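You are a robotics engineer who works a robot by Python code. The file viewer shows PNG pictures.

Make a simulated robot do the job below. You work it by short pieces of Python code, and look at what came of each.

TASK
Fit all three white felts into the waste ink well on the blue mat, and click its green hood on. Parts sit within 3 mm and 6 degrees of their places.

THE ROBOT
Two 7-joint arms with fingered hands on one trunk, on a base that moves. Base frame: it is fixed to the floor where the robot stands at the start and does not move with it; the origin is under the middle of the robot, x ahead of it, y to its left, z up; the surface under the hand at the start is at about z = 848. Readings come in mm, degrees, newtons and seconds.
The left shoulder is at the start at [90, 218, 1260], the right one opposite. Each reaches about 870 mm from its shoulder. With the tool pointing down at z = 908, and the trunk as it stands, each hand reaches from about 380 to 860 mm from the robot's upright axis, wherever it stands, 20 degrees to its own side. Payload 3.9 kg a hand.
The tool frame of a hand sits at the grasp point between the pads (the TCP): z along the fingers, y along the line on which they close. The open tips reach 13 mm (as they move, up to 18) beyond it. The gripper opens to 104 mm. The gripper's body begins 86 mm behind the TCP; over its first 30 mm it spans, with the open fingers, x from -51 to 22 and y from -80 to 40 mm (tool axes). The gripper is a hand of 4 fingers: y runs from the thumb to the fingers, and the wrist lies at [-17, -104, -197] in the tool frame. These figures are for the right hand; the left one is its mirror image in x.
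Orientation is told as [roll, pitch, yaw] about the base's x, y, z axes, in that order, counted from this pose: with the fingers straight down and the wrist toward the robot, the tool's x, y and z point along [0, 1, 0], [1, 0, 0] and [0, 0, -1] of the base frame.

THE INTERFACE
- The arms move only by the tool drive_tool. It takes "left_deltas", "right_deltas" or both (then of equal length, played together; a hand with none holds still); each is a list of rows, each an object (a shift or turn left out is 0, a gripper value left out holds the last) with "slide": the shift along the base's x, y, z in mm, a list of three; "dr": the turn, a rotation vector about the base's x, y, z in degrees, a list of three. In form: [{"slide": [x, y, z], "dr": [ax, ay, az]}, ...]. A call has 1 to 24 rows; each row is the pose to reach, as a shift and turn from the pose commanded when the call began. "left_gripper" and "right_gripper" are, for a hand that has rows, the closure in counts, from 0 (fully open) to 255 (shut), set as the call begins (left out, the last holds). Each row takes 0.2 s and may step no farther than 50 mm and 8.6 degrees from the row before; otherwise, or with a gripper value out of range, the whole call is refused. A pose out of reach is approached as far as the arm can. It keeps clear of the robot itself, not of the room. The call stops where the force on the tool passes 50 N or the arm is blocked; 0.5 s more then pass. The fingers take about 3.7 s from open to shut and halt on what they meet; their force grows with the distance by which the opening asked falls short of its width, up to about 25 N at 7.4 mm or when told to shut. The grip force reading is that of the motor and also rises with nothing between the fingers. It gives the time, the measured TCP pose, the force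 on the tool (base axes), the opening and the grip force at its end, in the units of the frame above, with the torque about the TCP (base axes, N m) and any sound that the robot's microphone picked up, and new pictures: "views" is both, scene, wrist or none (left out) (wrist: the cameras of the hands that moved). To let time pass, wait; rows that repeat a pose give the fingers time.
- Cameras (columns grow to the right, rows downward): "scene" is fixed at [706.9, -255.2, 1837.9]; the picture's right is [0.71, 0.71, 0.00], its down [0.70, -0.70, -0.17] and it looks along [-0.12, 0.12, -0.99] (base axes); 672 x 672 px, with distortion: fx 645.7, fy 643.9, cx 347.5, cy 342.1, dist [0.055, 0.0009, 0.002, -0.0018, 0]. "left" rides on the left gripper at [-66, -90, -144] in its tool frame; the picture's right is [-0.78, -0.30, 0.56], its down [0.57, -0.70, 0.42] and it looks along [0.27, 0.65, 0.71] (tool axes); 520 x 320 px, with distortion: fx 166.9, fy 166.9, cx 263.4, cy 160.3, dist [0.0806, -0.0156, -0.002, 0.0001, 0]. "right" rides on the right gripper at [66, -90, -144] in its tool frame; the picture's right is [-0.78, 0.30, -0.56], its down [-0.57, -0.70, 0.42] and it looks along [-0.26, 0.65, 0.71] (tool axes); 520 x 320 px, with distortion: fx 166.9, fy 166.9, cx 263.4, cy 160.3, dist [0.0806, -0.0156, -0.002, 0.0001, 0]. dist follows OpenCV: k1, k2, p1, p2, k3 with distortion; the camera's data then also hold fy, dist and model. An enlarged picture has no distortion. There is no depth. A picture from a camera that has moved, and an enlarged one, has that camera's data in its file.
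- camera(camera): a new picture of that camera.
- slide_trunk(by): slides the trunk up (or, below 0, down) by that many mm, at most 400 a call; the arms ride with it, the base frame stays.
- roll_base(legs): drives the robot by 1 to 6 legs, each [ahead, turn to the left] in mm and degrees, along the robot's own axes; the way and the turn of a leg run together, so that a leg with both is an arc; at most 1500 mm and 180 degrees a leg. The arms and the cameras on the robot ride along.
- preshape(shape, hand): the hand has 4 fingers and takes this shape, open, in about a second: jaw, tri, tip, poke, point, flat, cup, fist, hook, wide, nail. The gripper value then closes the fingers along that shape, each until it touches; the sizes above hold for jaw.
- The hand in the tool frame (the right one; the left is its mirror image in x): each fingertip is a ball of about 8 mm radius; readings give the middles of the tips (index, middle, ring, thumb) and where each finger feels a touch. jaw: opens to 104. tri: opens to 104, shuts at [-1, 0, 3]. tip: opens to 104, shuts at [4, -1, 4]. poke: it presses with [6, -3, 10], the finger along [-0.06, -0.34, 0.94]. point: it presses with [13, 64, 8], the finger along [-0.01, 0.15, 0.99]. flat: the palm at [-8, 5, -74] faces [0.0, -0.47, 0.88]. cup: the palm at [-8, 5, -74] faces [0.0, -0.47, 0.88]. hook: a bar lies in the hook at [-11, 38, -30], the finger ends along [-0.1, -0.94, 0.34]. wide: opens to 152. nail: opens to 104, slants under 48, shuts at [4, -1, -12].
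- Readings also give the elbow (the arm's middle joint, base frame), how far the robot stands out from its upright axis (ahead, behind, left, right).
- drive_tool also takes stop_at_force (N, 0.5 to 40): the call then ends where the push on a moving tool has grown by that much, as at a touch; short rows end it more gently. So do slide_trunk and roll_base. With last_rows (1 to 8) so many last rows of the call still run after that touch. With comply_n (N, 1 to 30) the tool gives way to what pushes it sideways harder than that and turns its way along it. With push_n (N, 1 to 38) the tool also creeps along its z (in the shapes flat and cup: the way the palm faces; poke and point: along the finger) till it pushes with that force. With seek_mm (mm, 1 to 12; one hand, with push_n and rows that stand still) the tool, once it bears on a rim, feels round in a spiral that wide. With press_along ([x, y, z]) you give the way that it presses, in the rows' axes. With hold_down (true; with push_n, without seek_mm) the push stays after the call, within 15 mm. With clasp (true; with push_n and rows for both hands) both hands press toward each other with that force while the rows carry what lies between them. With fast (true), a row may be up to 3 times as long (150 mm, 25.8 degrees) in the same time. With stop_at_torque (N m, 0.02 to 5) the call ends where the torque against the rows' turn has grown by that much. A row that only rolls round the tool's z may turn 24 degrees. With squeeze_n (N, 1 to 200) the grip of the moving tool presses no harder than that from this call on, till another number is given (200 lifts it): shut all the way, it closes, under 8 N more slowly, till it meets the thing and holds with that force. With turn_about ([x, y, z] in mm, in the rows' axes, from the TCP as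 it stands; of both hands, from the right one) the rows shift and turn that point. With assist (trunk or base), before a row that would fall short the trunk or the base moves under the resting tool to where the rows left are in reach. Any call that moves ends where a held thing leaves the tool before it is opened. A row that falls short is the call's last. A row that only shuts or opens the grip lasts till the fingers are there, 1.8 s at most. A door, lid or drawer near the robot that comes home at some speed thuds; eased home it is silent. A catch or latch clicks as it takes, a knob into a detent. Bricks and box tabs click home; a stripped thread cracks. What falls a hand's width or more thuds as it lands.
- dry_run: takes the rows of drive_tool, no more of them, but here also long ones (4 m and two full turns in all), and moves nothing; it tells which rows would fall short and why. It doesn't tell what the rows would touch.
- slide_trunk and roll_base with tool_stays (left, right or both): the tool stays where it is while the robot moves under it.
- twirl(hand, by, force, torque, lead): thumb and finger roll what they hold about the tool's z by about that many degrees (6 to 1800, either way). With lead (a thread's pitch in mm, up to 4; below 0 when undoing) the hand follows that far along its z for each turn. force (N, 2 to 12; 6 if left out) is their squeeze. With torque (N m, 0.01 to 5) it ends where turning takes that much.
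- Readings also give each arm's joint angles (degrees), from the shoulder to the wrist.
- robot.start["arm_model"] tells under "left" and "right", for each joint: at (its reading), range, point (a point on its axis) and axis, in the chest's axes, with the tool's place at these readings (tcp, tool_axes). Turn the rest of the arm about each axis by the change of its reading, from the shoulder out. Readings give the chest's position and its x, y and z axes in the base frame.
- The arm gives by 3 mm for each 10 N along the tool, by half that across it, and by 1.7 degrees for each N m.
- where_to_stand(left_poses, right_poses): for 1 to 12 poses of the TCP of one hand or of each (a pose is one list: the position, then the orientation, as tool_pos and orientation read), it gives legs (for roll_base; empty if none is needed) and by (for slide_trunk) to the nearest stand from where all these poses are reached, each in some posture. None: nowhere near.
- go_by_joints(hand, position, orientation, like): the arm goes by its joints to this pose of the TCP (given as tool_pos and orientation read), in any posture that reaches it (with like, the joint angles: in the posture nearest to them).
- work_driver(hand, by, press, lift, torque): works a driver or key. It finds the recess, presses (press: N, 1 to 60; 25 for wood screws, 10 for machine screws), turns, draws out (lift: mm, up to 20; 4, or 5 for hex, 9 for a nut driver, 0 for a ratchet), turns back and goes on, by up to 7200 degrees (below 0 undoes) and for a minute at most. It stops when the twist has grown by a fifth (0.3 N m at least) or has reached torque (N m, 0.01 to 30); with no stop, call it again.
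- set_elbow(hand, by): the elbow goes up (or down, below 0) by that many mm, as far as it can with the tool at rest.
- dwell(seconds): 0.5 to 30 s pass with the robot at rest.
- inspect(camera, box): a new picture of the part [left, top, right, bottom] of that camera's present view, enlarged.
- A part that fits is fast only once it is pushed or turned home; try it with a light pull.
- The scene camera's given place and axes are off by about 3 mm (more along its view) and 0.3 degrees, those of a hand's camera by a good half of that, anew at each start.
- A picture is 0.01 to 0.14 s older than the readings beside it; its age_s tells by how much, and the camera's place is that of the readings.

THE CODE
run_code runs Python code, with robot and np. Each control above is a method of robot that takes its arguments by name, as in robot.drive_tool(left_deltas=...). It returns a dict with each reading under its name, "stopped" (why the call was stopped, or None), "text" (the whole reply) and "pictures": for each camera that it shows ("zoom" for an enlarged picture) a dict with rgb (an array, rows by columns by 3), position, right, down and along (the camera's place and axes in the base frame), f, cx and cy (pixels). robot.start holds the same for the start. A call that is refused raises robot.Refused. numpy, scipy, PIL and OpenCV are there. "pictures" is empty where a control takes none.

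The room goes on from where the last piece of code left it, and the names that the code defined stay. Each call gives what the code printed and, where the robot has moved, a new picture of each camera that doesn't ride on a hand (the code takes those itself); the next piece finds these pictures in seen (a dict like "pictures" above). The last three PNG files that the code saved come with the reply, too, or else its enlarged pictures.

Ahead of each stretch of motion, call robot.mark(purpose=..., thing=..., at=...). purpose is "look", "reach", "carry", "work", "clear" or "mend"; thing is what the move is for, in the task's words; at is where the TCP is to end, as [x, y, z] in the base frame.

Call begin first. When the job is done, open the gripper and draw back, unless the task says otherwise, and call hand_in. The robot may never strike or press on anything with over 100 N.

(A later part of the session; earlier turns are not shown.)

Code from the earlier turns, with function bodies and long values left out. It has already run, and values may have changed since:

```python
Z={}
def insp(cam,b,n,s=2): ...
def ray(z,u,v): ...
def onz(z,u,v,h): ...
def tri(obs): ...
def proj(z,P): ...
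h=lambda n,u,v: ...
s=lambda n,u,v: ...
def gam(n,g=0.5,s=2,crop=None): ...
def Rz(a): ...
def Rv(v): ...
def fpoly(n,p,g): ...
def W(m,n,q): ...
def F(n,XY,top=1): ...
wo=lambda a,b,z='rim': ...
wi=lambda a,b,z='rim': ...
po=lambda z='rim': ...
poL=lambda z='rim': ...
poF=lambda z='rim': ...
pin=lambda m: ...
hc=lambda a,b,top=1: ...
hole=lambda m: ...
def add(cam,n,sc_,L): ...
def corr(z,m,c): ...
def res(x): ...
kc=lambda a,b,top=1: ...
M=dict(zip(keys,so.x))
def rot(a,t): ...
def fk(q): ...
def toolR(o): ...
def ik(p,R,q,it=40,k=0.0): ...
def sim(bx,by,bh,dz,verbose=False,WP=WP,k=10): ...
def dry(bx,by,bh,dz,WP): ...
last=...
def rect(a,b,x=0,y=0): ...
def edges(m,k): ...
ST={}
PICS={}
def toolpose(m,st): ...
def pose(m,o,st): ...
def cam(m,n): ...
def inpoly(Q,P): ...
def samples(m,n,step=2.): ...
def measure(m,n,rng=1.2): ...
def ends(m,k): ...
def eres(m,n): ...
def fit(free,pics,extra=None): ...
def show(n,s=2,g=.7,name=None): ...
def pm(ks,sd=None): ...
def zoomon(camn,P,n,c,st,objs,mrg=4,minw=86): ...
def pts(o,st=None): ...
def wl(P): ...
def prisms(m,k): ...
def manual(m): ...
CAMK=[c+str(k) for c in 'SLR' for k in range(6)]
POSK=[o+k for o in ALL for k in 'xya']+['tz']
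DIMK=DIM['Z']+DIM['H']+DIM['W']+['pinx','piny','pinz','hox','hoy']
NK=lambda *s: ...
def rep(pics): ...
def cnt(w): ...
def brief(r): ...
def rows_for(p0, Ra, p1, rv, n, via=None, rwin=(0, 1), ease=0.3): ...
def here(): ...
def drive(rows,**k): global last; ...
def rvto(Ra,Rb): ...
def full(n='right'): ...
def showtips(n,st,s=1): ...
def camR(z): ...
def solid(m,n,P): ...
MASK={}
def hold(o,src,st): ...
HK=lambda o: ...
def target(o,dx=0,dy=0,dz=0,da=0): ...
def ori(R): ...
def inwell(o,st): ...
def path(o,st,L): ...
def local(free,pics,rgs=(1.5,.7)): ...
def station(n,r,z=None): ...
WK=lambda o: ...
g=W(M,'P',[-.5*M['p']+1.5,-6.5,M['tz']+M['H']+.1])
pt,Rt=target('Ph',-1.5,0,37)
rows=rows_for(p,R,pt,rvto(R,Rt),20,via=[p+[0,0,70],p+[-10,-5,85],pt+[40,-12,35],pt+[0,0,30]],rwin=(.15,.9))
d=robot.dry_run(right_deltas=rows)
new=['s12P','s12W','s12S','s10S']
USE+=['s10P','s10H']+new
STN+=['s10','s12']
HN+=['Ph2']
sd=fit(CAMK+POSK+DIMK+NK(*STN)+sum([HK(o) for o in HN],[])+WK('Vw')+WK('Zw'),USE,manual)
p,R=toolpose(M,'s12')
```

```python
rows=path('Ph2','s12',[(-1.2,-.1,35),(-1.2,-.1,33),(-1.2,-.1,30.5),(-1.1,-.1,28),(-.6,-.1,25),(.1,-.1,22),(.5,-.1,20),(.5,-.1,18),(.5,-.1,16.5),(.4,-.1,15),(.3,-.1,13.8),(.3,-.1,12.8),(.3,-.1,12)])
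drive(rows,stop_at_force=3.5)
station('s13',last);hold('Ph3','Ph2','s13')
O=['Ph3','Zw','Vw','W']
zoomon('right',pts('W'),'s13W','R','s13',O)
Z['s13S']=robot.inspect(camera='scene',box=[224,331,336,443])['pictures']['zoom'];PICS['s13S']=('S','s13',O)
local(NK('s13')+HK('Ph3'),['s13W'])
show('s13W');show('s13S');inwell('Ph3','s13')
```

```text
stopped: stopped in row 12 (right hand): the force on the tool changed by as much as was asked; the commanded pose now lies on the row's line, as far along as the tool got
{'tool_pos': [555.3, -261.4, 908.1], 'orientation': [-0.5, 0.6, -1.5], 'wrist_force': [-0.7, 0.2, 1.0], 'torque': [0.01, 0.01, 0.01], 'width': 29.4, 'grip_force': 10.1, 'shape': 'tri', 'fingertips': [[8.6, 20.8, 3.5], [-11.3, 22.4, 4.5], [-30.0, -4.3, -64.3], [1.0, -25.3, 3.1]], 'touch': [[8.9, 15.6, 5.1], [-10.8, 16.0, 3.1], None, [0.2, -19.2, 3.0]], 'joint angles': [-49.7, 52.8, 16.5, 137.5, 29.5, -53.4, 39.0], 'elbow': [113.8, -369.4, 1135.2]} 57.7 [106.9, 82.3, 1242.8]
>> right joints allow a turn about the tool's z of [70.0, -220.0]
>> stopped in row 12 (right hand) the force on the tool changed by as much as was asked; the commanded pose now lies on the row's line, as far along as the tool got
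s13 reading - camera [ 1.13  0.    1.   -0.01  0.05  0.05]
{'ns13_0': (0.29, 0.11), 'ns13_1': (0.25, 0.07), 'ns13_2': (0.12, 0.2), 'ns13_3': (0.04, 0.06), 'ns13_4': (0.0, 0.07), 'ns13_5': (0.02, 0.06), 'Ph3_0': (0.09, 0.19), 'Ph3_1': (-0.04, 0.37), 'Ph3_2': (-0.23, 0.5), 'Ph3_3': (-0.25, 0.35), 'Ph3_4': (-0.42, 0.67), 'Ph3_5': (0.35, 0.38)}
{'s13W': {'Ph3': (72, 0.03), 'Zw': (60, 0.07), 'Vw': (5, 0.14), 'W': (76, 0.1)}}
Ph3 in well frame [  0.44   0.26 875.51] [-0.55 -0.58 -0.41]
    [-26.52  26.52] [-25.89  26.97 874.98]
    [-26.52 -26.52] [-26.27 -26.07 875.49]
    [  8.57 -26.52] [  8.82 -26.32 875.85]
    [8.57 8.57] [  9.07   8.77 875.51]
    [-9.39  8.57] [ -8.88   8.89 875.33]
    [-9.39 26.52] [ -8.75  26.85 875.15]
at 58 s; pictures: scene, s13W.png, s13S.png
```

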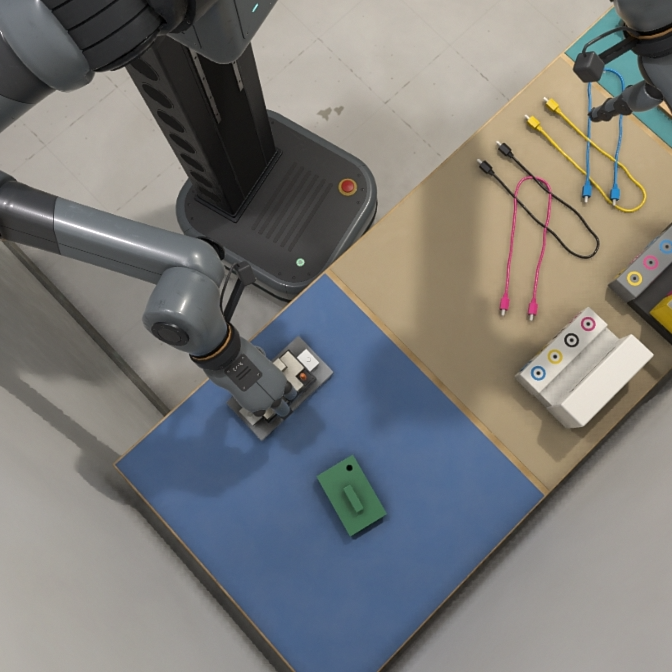

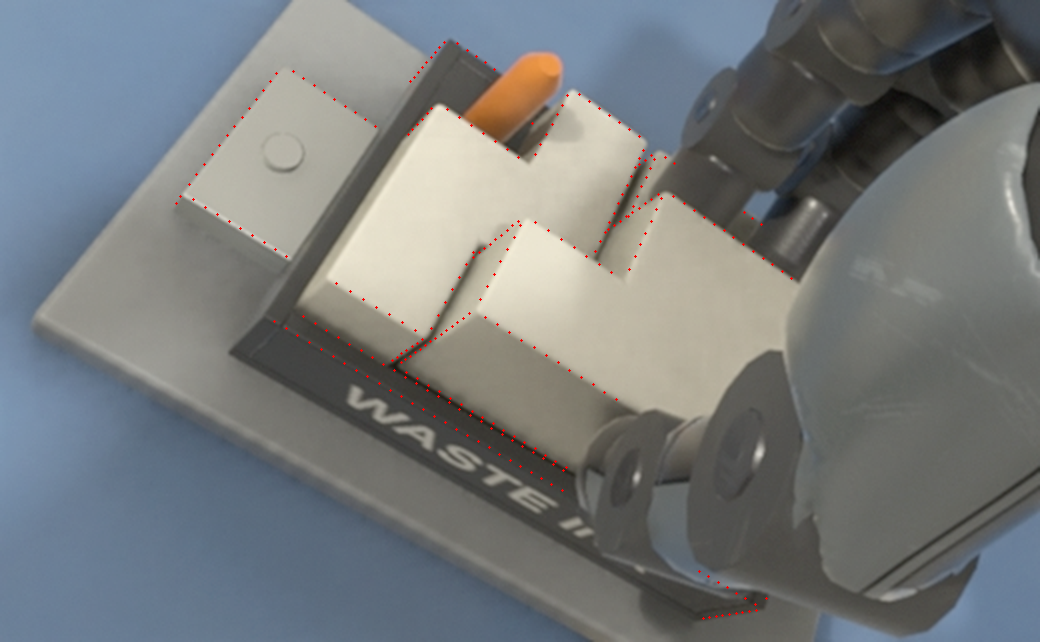

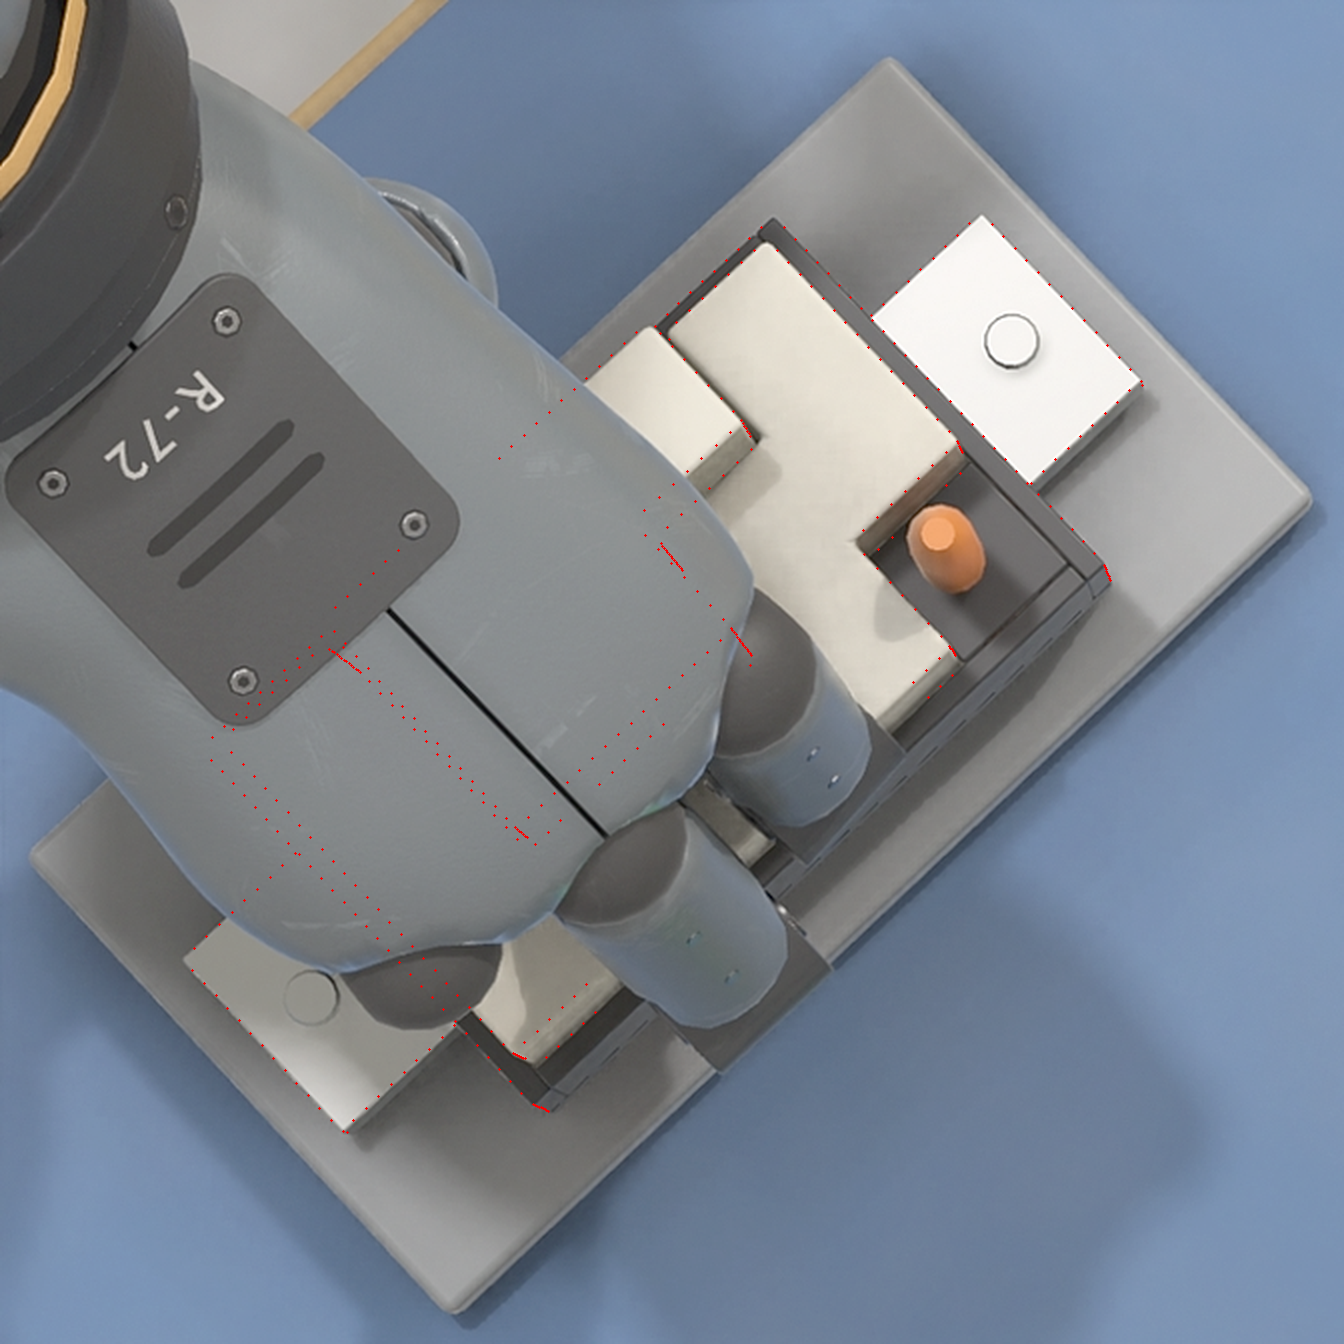

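```python
robot.mark(purpose='clear',thing='P-shaped white felt',at=[555,-261,908])
drive([{}],right_gripper=cnt(43))
station('s14',last);M.update(Pwx=0,Pwy=0.2,Pwa=0,Pwz=-.5)
O=['Pw','Zw','Vw','W']
zoomon('right',pts('W'),'s14W','R','s14',O)
Z['s14S']=robot.inspect(camera='scene',box=[224,331,336,443])['pictures']['zoom'];PICS['s14S']=('S','s14',O)
show('s14W');show('s14S')
```

```text
stopped: None
{'tool_pos': [555.4, -261.5, 907.8], 'orientation': [-0.5, 0.6, -1.5], 'wrist_force': [-0.9, 0.0, 0.1], 'mean force': [-0.23, -0.1, 0.87], 'torque': [-0.02, -0.01, -0.01], 'width': 43.9, 'grip_force': 0.0, 'shape': 'tri', 'fingertips': [[10.3, 32.1, 4.8], [-10.4, 29.6, 3.9], [-30.4, -6.5, -54.9], [-0.2, -29.9, 3.4]], 'joint angles': [-49.7, 52.8, 16.5, 137.4, 29.4, -53.4, 39.0], 'elbow': [113.8, -369.4, 1135.2]} 59.2 [107.1, 82.2, 1242.8]
>> right joints allow a turn about the tool's z of [70.0, -220.0]
s14 reading - camera [ 1.06  0.06  0.94  0.01 -0.    0.05]
at 59 s; pictures: scene, s14W.png, s14S.png
```

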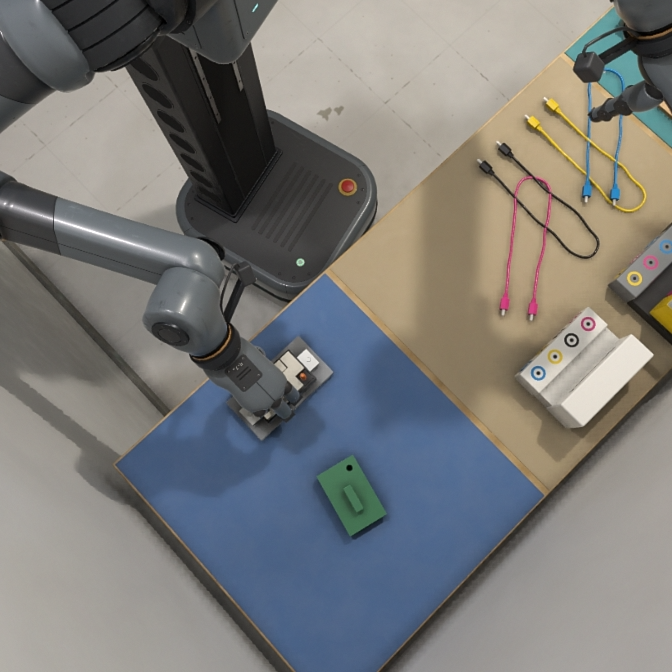

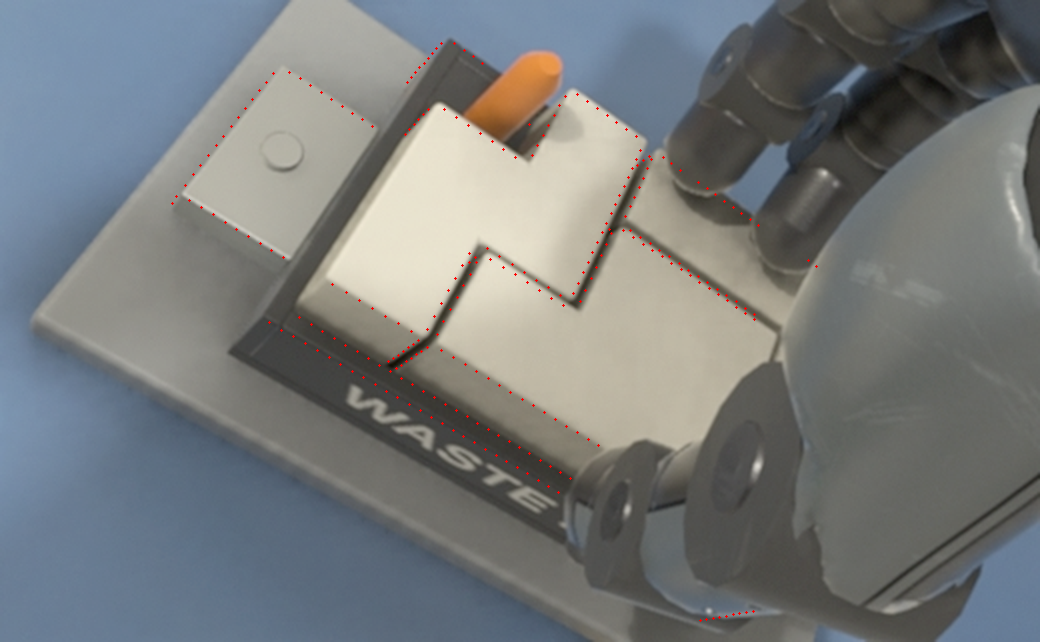

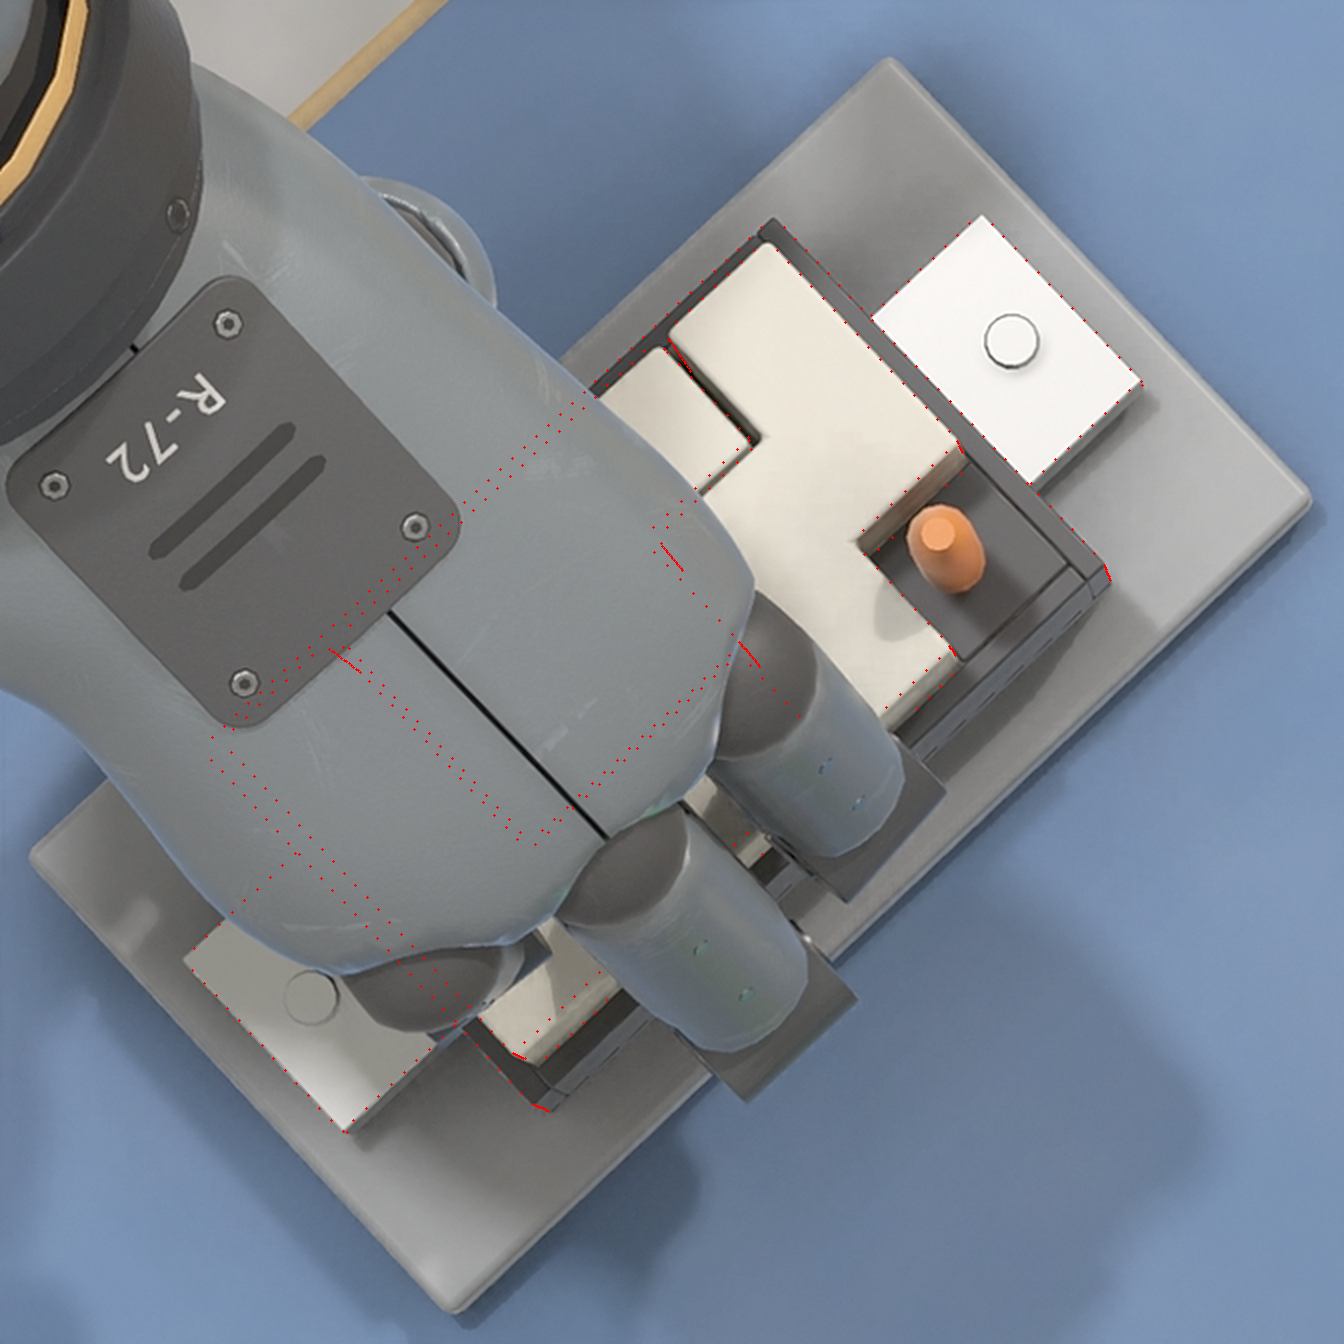

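```python
local(NK('s14')+WK('Pw'),['s14W']);print(toolpose(M,'s14')[0],toolpose(M,'s13')[0],toolpose(M,'s9')[0],M['flo']+M['Vwz']+M['H'])
p,R=toolpose(M,'s14')
zoomon('right',ST['s14'][2][:2]@R.T+p,'s14T','R','s14',['Pw','Zw','Vw','W'],minw=60)
show('s14T');showtips('s14T','s14')
zoomon('right',ST['s14'][2][3:]@R.T+p,'s14U','R','s14',['Pw','Zw','Vw','W'],minw=60)
show('s14U');showtips('s14U','s14')
show('s8H')
```

```text
{'ns14_0': (0.27, 0.12), 'ns14_1': (0.27, 0.07), 'ns14_2': (-0.08, 0.23), 'ns14_3': (0.04, 0.07), 'ns14_4': (-0.02, 0.07), 'ns14_5': (0.01, 0.06), 'Pwx': (-0.42, 0.59), 'Pwy': (0.14, 0.28), 'Pwa': (-0.88, 0.3), 'Pwz': (-0.02, 1.0)}
{'s14W': {'Pw': (58, 0.04), 'Zw': (71, 0.06), 'Vw': (11, 0.51), 'W': (81, 0.11)}}
[ 554.61 -261.29  906.78] [ 554.46 -261.15  907.23] [ 556.68 -223.86  890.75] 891.6425728458099
at 59 s; pictures: s14T.png, s14U.png, s8H.png
```

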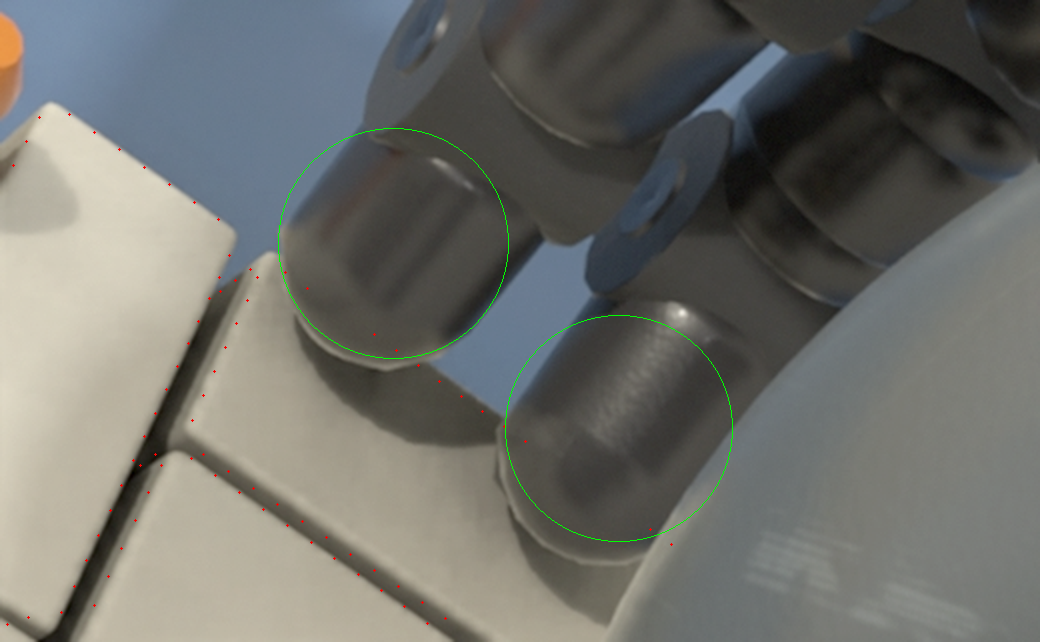

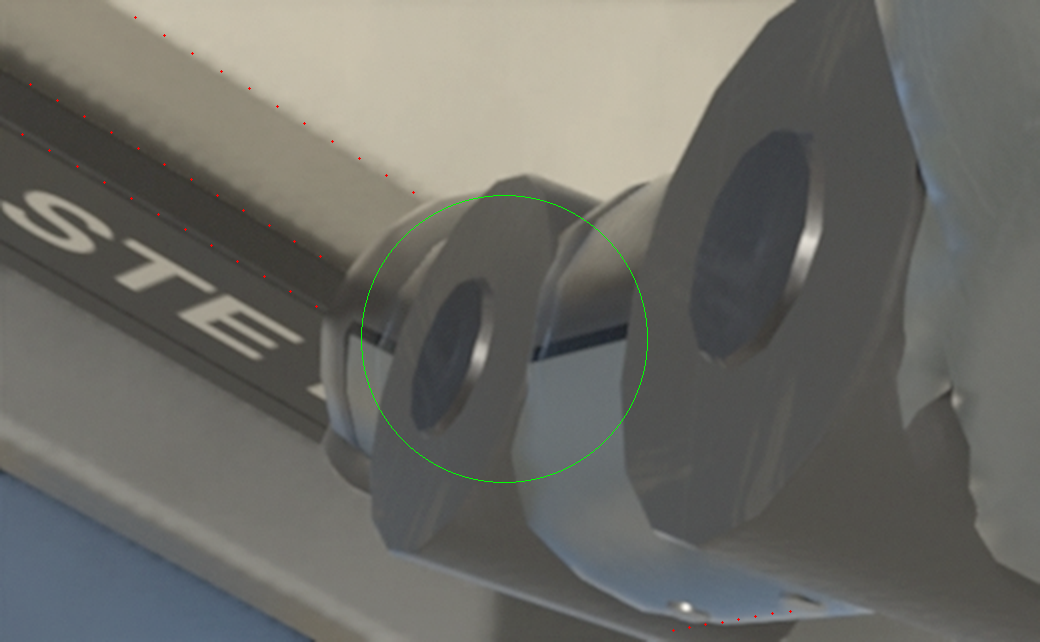

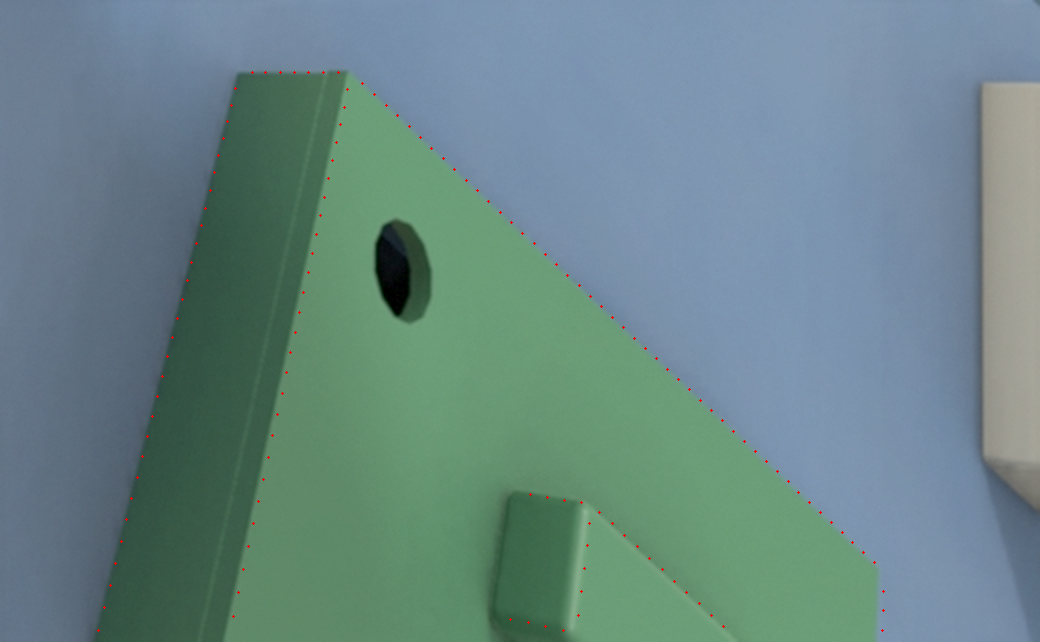

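```python
p,R=toolpose(M,'s14')
gH=W(M,'H',[1.0,0,893]);print(gH)
rows=rows_for(p,R,gH,rvto(R,toolR([0,0,M['Ha']])),16,via=[p+[0,0,45],p+[15,0,50],gH+[-10,0,60]],rwin=(.14,1),ease=.25)
for a in rows: print(np.array(a['slide'])+p,a['dr'])
d=robot.dry_run(right_deltas=rows+[{'slide':list(gH-p-[0,0,29]),'dr':rows[-1]['dr']},{'slide':list(gH-p+[0,0,45]),'dr':rows[-1]['dr']},{'slide':list(np.array([562,-254,935])-p),'dr':[0,0,0]},{'slide':list(np.array([562,-254,888])-p),'dr':[0,0,0]}]);print(d['text'])
if 'every row' in d['text']:
    robot.mark(purpose='reach',thing='green hood',at=[*gH[:2].round(1),864.5])
    drive(rows,right_gripper=cnt(80))
    station('s15',last)
    zoomon('right',pts('H'),'s15H','R','s15',['H']);show('s15H');showtips('s15H','s15')
    Z['s15S']=robot.inspect(camera='scene',box=[224,331,336,443])['pictures']['zoom'];PICS['s15S']=('S',None,['Vw','Zw','Pw','W']);show('s15S');full()
```

```text
[ 750.53 -288.95  893.  ]
[ 554.63 -261.29  909.29] [0.0, -0.0, 0.0]
[ 555.06 -261.32  916.82] [0.0, -0.0, 0.0]
[ 558.36 -261.63  928.87] [0.006, -0.002, 0.626]
[ 571.02 -263.19  940.52] [0.034, -0.009, 3.355]
[ 590.15 -265.8   945.92] [0.084, -0.021, 8.251]
[ 609.98 -268.63  947.48] [0.155, -0.039, 15.202]
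[ 629.87 -271.54  947.02] [0.231, -0.058, 22.654]
[ 649.68 -274.47  945.13] [0.307, -0.077, 30.106]
[ 669.32 -277.4   941.95] [0.383, -0.096, 37.557]
[ 688.69 -280.3   937.42] [0.459, -0.115, 45.009]
[ 707.62 -283.11  931.23] [0.536, -0.134, 52.461]
[ 725.63 -285.75  922.73] [0.612, -0.153, 59.913]
[ 739.65 -287.72  912.35] [0.686, -0.172, 67.155]
[ 747.26 -288.68  902.46] [0.741, -0.186, 72.571]
[ 750.01 -288.93  895.46] [0.774, -0.194, 75.82]
[ 750.53 -288.95  893.  ] [0.785, -0.197, 76.903]
every row is in reach
right fingertips at the last pose, as now bent (base frame): [[595.0, -245.0, 884.0], [591.0, -266.0, 884.0], [555.0, -283.0, 944.0], [532.0, -253.0, 886.0]]
stopped: None
{'tool_pos': [750.1, -288.9, 891.4], 'orientation': [-0.1, 0.3, 75.6], 'wrist_force': [-0.3, 0.0, 0.9], 'torque': [0.0, 0.04, 0.01], 'width': 80.7, 'grip_force': 0.2, 'shape': 'tri', 'fingertips': [[10.8, 47.1, 3.4], [-11.0, 48.0, 4.1], [-29.3, -6.6, -54.1], [0.7, -49.6, 2.6]], 'joint angles': [21.5, 64.9, -11.5, 65.0, 100.9, -79.5, -76.2], 'elbow': [398.2, -334.2, 1137.7]} 62.8 [107.3, 82.2, 1242.3]
>> right joints allow a turn about the tool's z of [240.0, -40.0]
s15 reading - camera [ 0.08 -0.36 -0.27 -0.11 -0.08  0.14]
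at 63 s; pictures: scene, s15H.png, s15S.png, right.png
```

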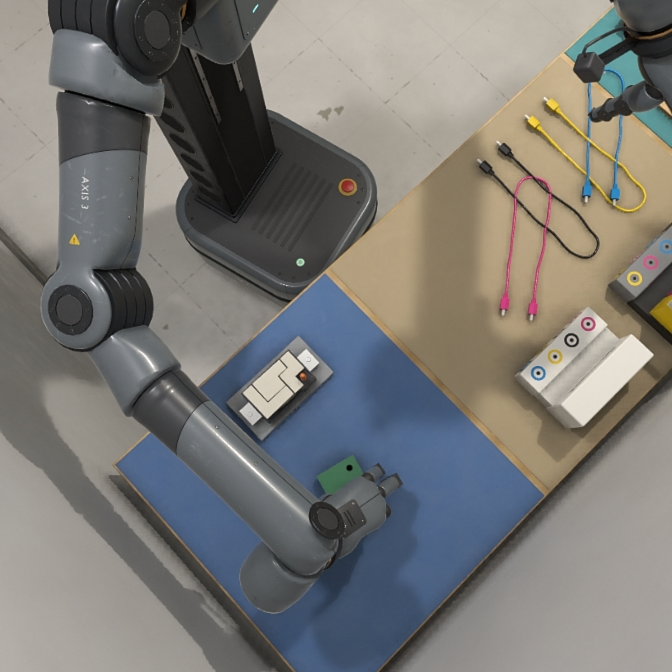

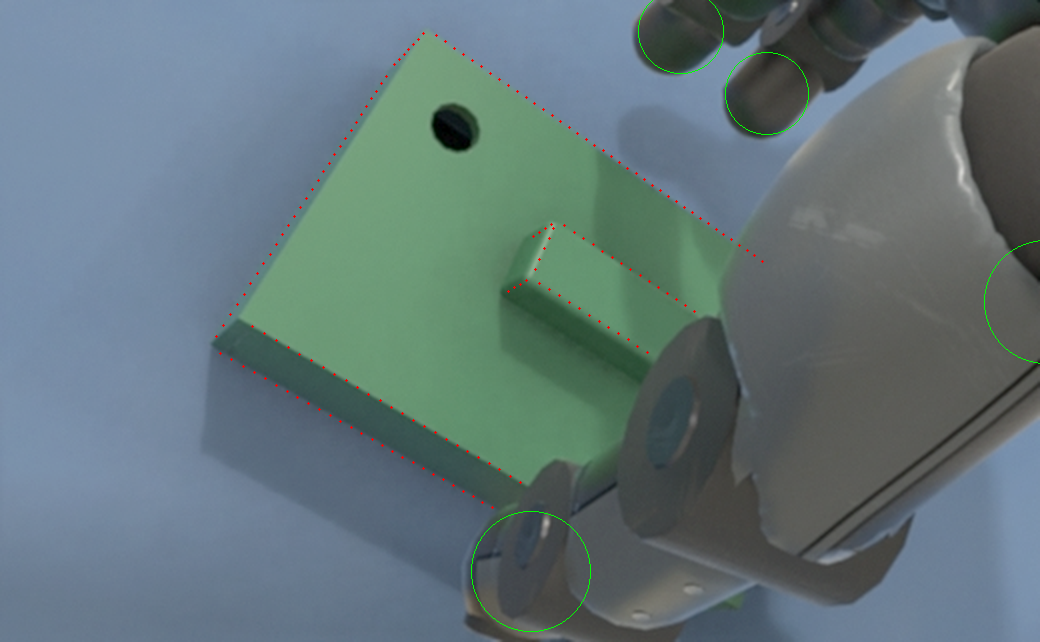

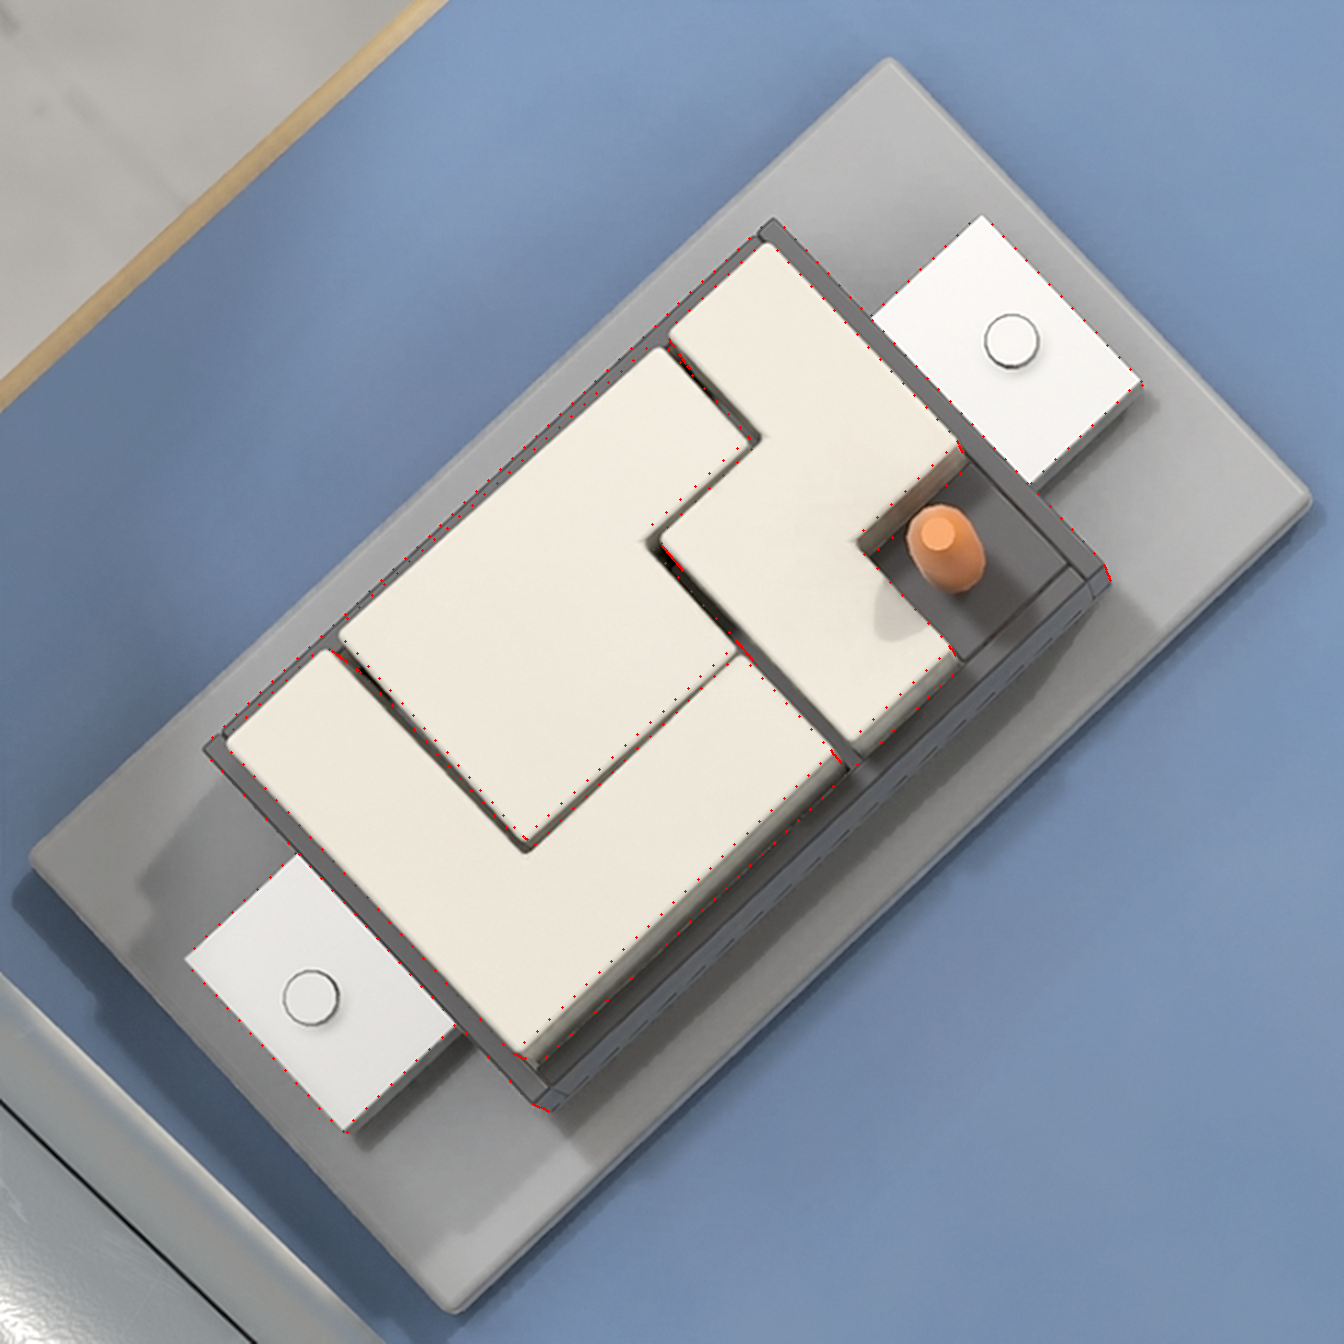

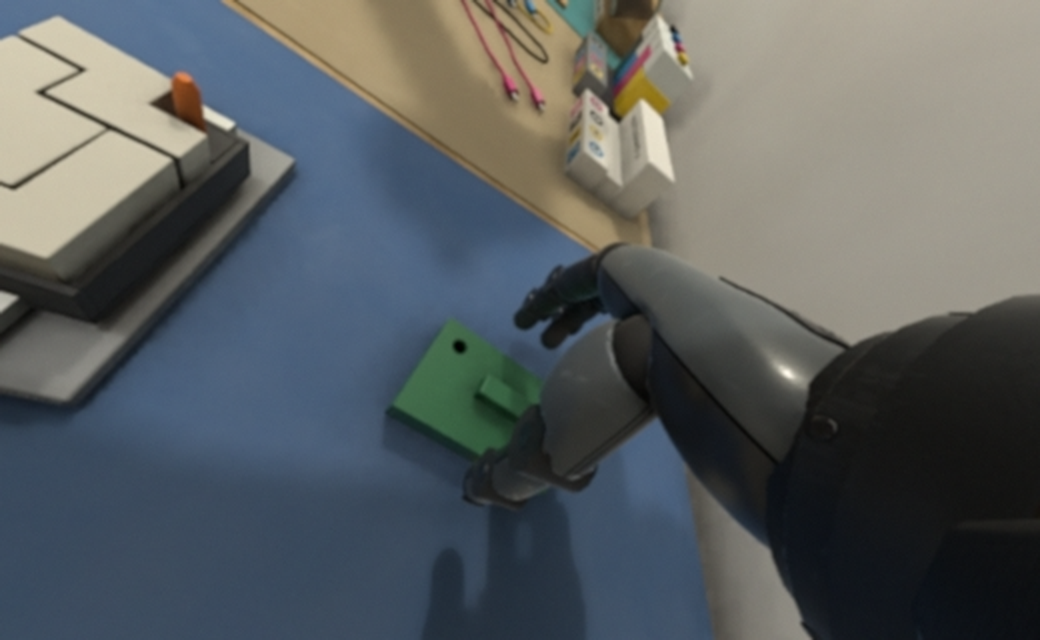

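```python
Z['s15W']=robot.inspect(camera='right',box=[0,0,160,180])['pictures']['zoom'];PICS['s15W']=('R','s15',['Vw','Zw','Pw','W'])
local(NK('s15')+WK('Pw')+WK('Vw')+WK('Zw'),['s15H','s15W','s15S'],(1.2,.5))
show('s15W')
p,R=toolpose(M,'s15');g=W(M,'H',[1.0,0,864.5]);print(p,g)
drive(rows_for(p,R,g,rvto(R,toolR([0,0,M['Ha']])),6,via=[g+[0,0,12]]),stop_at_force=4)
drive([{}],right_gripper=255,squeeze_n=18)
station('s16',last);hold('Hh','H','s16')
zoomon('right',pts('H'),'s16H','R','s16',['Hh'])
Z['s16W']=robot.inspect(camera='right',box=[0,0,160,180])['pictures']['zoom'];PICS['s16W']=('R','s16',['Vw','Zw','Pw','W'])
show('s16H',name='before')
local(HK('Hh'),['s16H'],(2.5,.7));show('s16H');showtips('s16H','s16')
```

```text
{'ns15_0': (0.11, 0.09), 'ns15_1': (-0.52, 0.11), 'ns15_2': (0.62, 0.16), 'ns15_3': (-0.11, 0.06), 'ns15_4': (-0.1, 0.05), 'ns15_5': (0.08, 0.04), 'Pwx': (0.09, 0.06), 'Pwy': (-0.33, 0.05), 'Pwa': (-1.06, 0.15), 'Pwz': (-0.19, 0.18), 'Vwx': (-0.32, 0.07), 'Vwy': (-0.53, 0.05), 'Vwa': (0.39, 0.12), 'Vwz': (-0.22, 0.19), 'Zwx': (0.08, 0.09), 'Zwy': (0.67, 0.04), 'Zwa': (-0.3, 0.12), 'Zwz': (-0.25, 0.16)}
{'s15H': {'H': (139, 0.08)}, 's15W': {'Vw': (64, 0.08), 'Zw': (82, 0.08), 'Pw': (44, 0.04), 'W': (120, 0.22)}, 's15S': {'Vw': (102, 0.03), 'Zw': (91, 0.04), 'Pw': (91, 0.02), 'W': (220, 0.1)}}
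[ 750.12 -289.06  892.29] [ 750.53 -288.95  864.5 ]
stopped: None
{'tool_pos': [751.9, -288.2, 864.0], 'orientation': [-0.1, 0.3, 75.5], 'wrist_force': [0.1, 0.4, 0.0], 'torque': [-0.01, -0.03, -0.01], 'width': 80.7, 'grip_force': 0.2, 'shape': 'tri', 'fingertips': [[10.8, 47.1, 3.4], [-11.0, 48.0, 4.1], [-29.3, -6.6, -54.1], [0.7, -49.6, 2.6]], 'joint angles': [22.7, 62.0, -12.8, 60.9, 99.3, -78.4, -79.2], 'elbow': [402.9, -323.0, 1129.9]} 64.6 [107.1, 82.2, 1242.3]
>> right joints allow a turn about the tool's z of [230.0, -30.0]
stopped: None
{'tool_pos': [752.1, -288.3, 864.1], 'orientation': [-0.1, 0.4, 75.4], 'wrist_force': [0.0, 0.2, -1.1], 'mean force': [-0.15, -0.13, -0.02], 'torque': [0.0, -0.01, 0.03], 'width': 54.6, 'grip_force': 17.7, 'shape': 'tri', 'fingertips': [[10.3, 34.1, 3.7], [-10.9, 35.0, 4.2], [-29.9, -6.9, -59.0], [-1.2, -37.8, 3.7]], 'touch': [[10.0, 28.7, 3.6], [-9.8, 28.9, 3.4], None, [-0.9, -32.7, 3.1]], 'joint angles': [22.7, 62.0, -12.8, 60.9, 99.3, -78.4, -79.1], 'elbow': [402.9, -323.0, 1129.9]} 66.3 [107.2, 82.1, 1242.3]
>> right joints allow a turn about the tool's z of [230.0, -30.0]
s16 reading - camera [ 1.06  0.31  0.34 -0.18 -0.04  0.01]
{'Hh_0': (-0.32, 0.12), 'Hh_1': (0.16, 0.11), 'Hh_2': (0.78, 0.22), 'Hh_3': (-0.07, 0.26), 'Hh_4': (-0.15, 0.32), 'Hh_5': (-0.43, 0.17)}
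{'s16H': {'Hh': (133, 0.02)}}
at 66 s; pictures: scene, s15W.png, before.png, s16H.png
```

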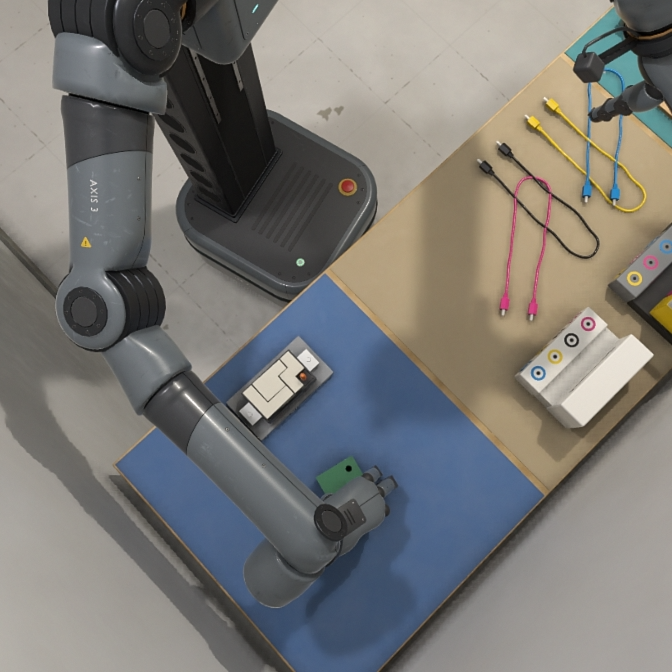

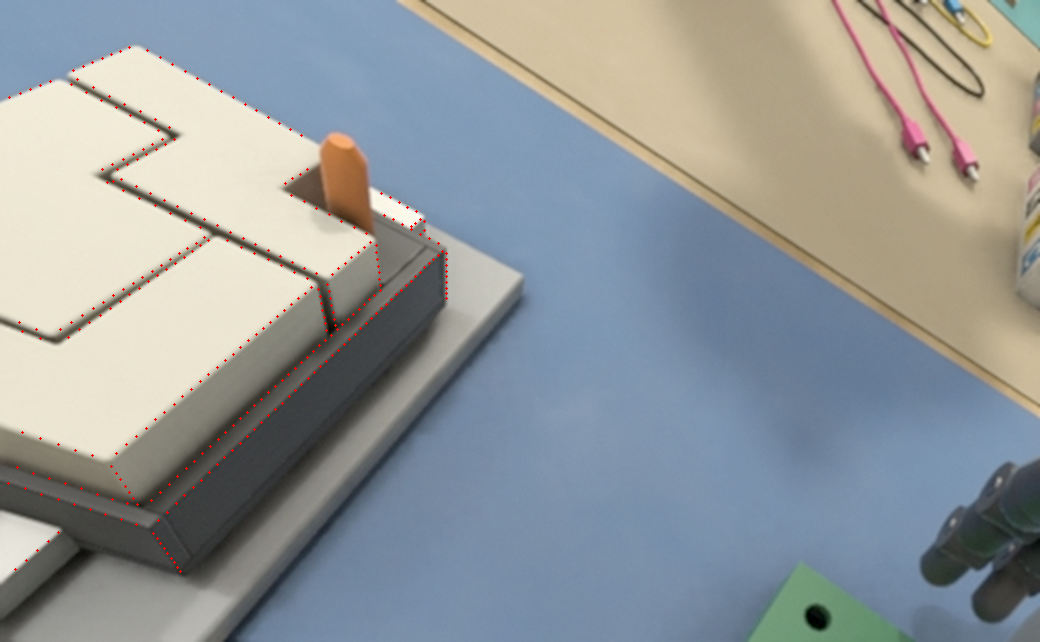

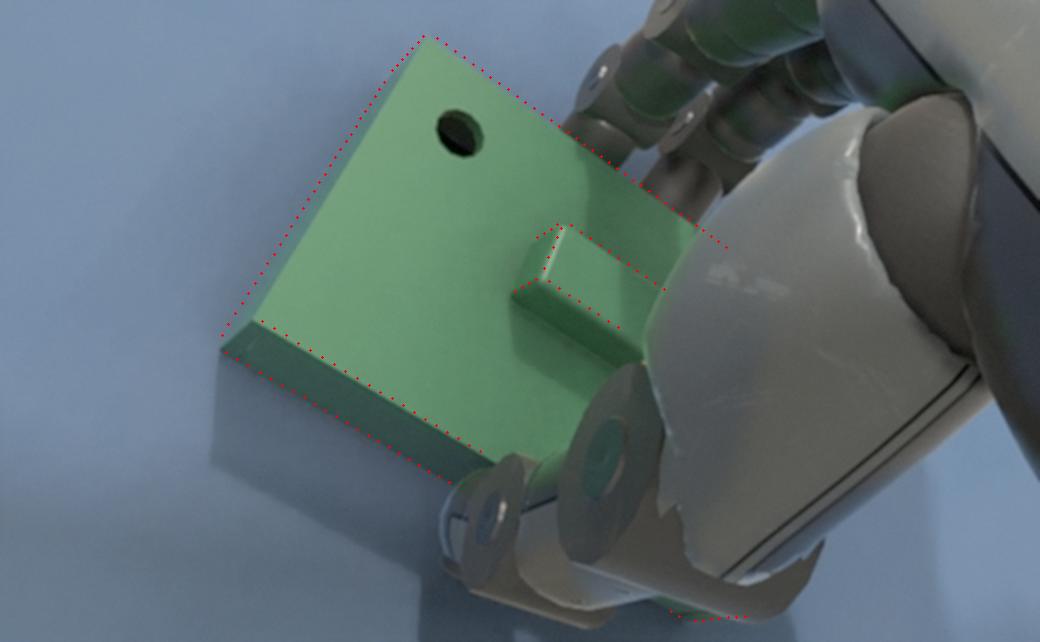

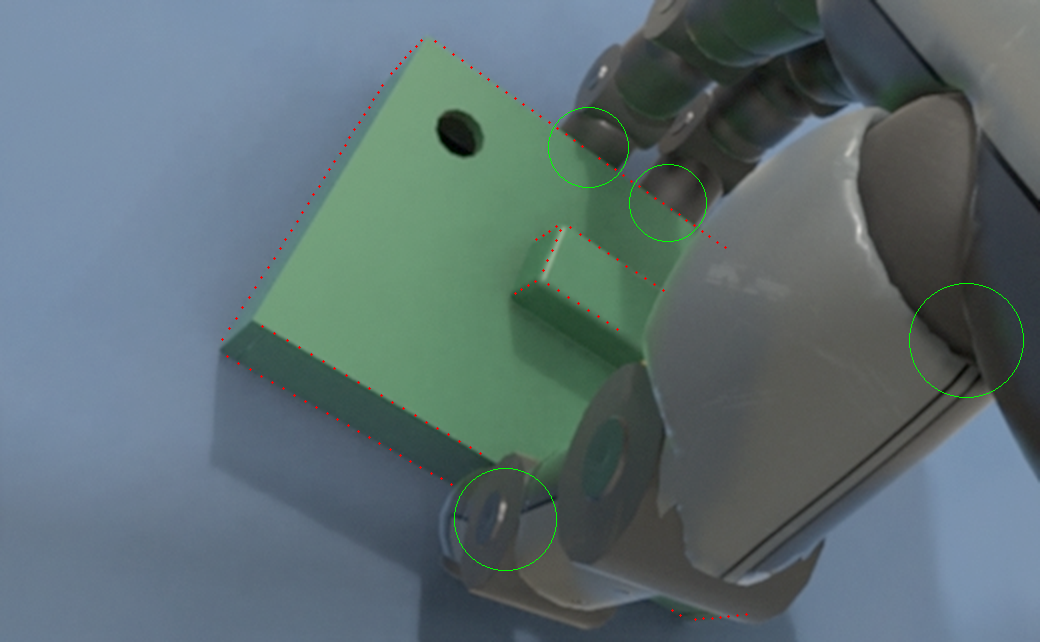

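```python
p,R=toolpose(M,'s16');pt,Rt=target('Hh',0,0,20);print(pt,ori(Rt))
top=pt+[0,0,16]
rows=rows_for(p,R,top,rvto(R,Rt),17,via=[p+[0,0,80],p+[-10,0,95],top+[25,0,22],top+[0,0,18]],rwin=(.12,.94),ease=.25)
rows+=[{'slide':list(pt+[0,0,h_]-p),'dr':rows[-1]['dr']} for h_ in(12,7,2,0)]
for a in rows: print(np.array(a['slide'])+p,a['dr'][2])
d=robot.dry_run(right_deltas=rows);print(d['text'])
if 'every row' in d['text']:
    robot.mark(purpose='carry',thing='green hood onto the waste ink well',at=list(target('Hh')[0].round(1)))
    drive(rows)
    station('s17',last);hold('Hh2','Hh','s17')
    O=['Hh2','Pw','Zw','Vw','W']
    zoomon('right',np.r_[pts('W'),pts('Hh2','s17')],'s17W','R','s17',O)
    Z['s17S']=robot.inspect(camera='scene',box=[224,331,336,443])['pictures']['zoom'];PICS['s17S']=('S','s17',O)
    show('s17W');show('s17S')
```

```text
[ 562.78 -254.87  914.41] [ 0.09  0.38 -1.6 ]
[ 751.57 -288.46  866.27] -0.0
[ 751.49 -288.45  873.3 ] -0.0
[ 751.  -288.4  885. ] -0.974
[ 748.73 -288.06  901.21] -4.059
[ 741.23 -286.76  919.33] -9.257
[ 727.1  -284.14  932.89] -16.33
[ 709.32 -280.75  941.06] -23.695
[ 690.33 -277.1   945.74] -31.059
[ 670.95 -273.39  948.34] -38.424
[ 651.43 -269.69  949.54] -45.788
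[ 631.86 -266.05  949.67] -53.152
[ 612.29 -262.5   948.81] -60.517
[ 592.93 -259.15  946.76] -67.612
[ 577.08 -256.63  943.46] -72.852
[ 566.62 -255.21  938.56] -75.98
[ 562.98 -254.88  932.74] -76.994
[ 562.78 -254.87  930.41] -76.994
[ 562.78 -254.87  926.41] -76.994
[ 562.78 -254.87  921.41] -76.994
[ 562.78 -254.87  916.41] -76.994
[ 562.78 -254.87  914.41] -76.994
every row is in reach
right fingertips at the last pose, as now bent (base frame): [[597.0, -246.0, 912.0], [597.0, -267.0, 912.0], [555.0, -285.0, 975.0], [524.0, -255.0, 913.0]]
stopped: None
{'tool_pos': [564.1, -254.8, 916.4], 'orientation': [0.3, -0.1, -1.6], 'wrist_force': [-0.3, -0.1, -0.7], 'torque': [0.01, 0.02, 0.01], 'width': 54.5, 'grip_force': 17.5, 'shape': 'tri', 'fingertips': [[10.3, 34.1, 3.7], [-11.4, 34.7, 3.7], [-29.1, -4.9, -63.6], [0.2, -37.7, 3.1]], 'touch': [[9.7, 28.7, 3.6], [-11.6, 28.9, 3.3], None, [0.5, -32.9, 3.2]], 'joint angles': [-52.0, 59.7, 17.4, 137.5, 29.8, -50.0, 46.0], 'elbow': [132.0, -383.6, 1166.0]} 70.9 [107.1, 82.1, 1243.1]
>> right joints allow a turn about the tool's z of [110.0, -220.0]
s17 reading - camera [ 1.93 -0.75  0.22  0.01  0.1  -0.01]
at 71 s; pictures: scene, s17W.png, s17S.png
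```

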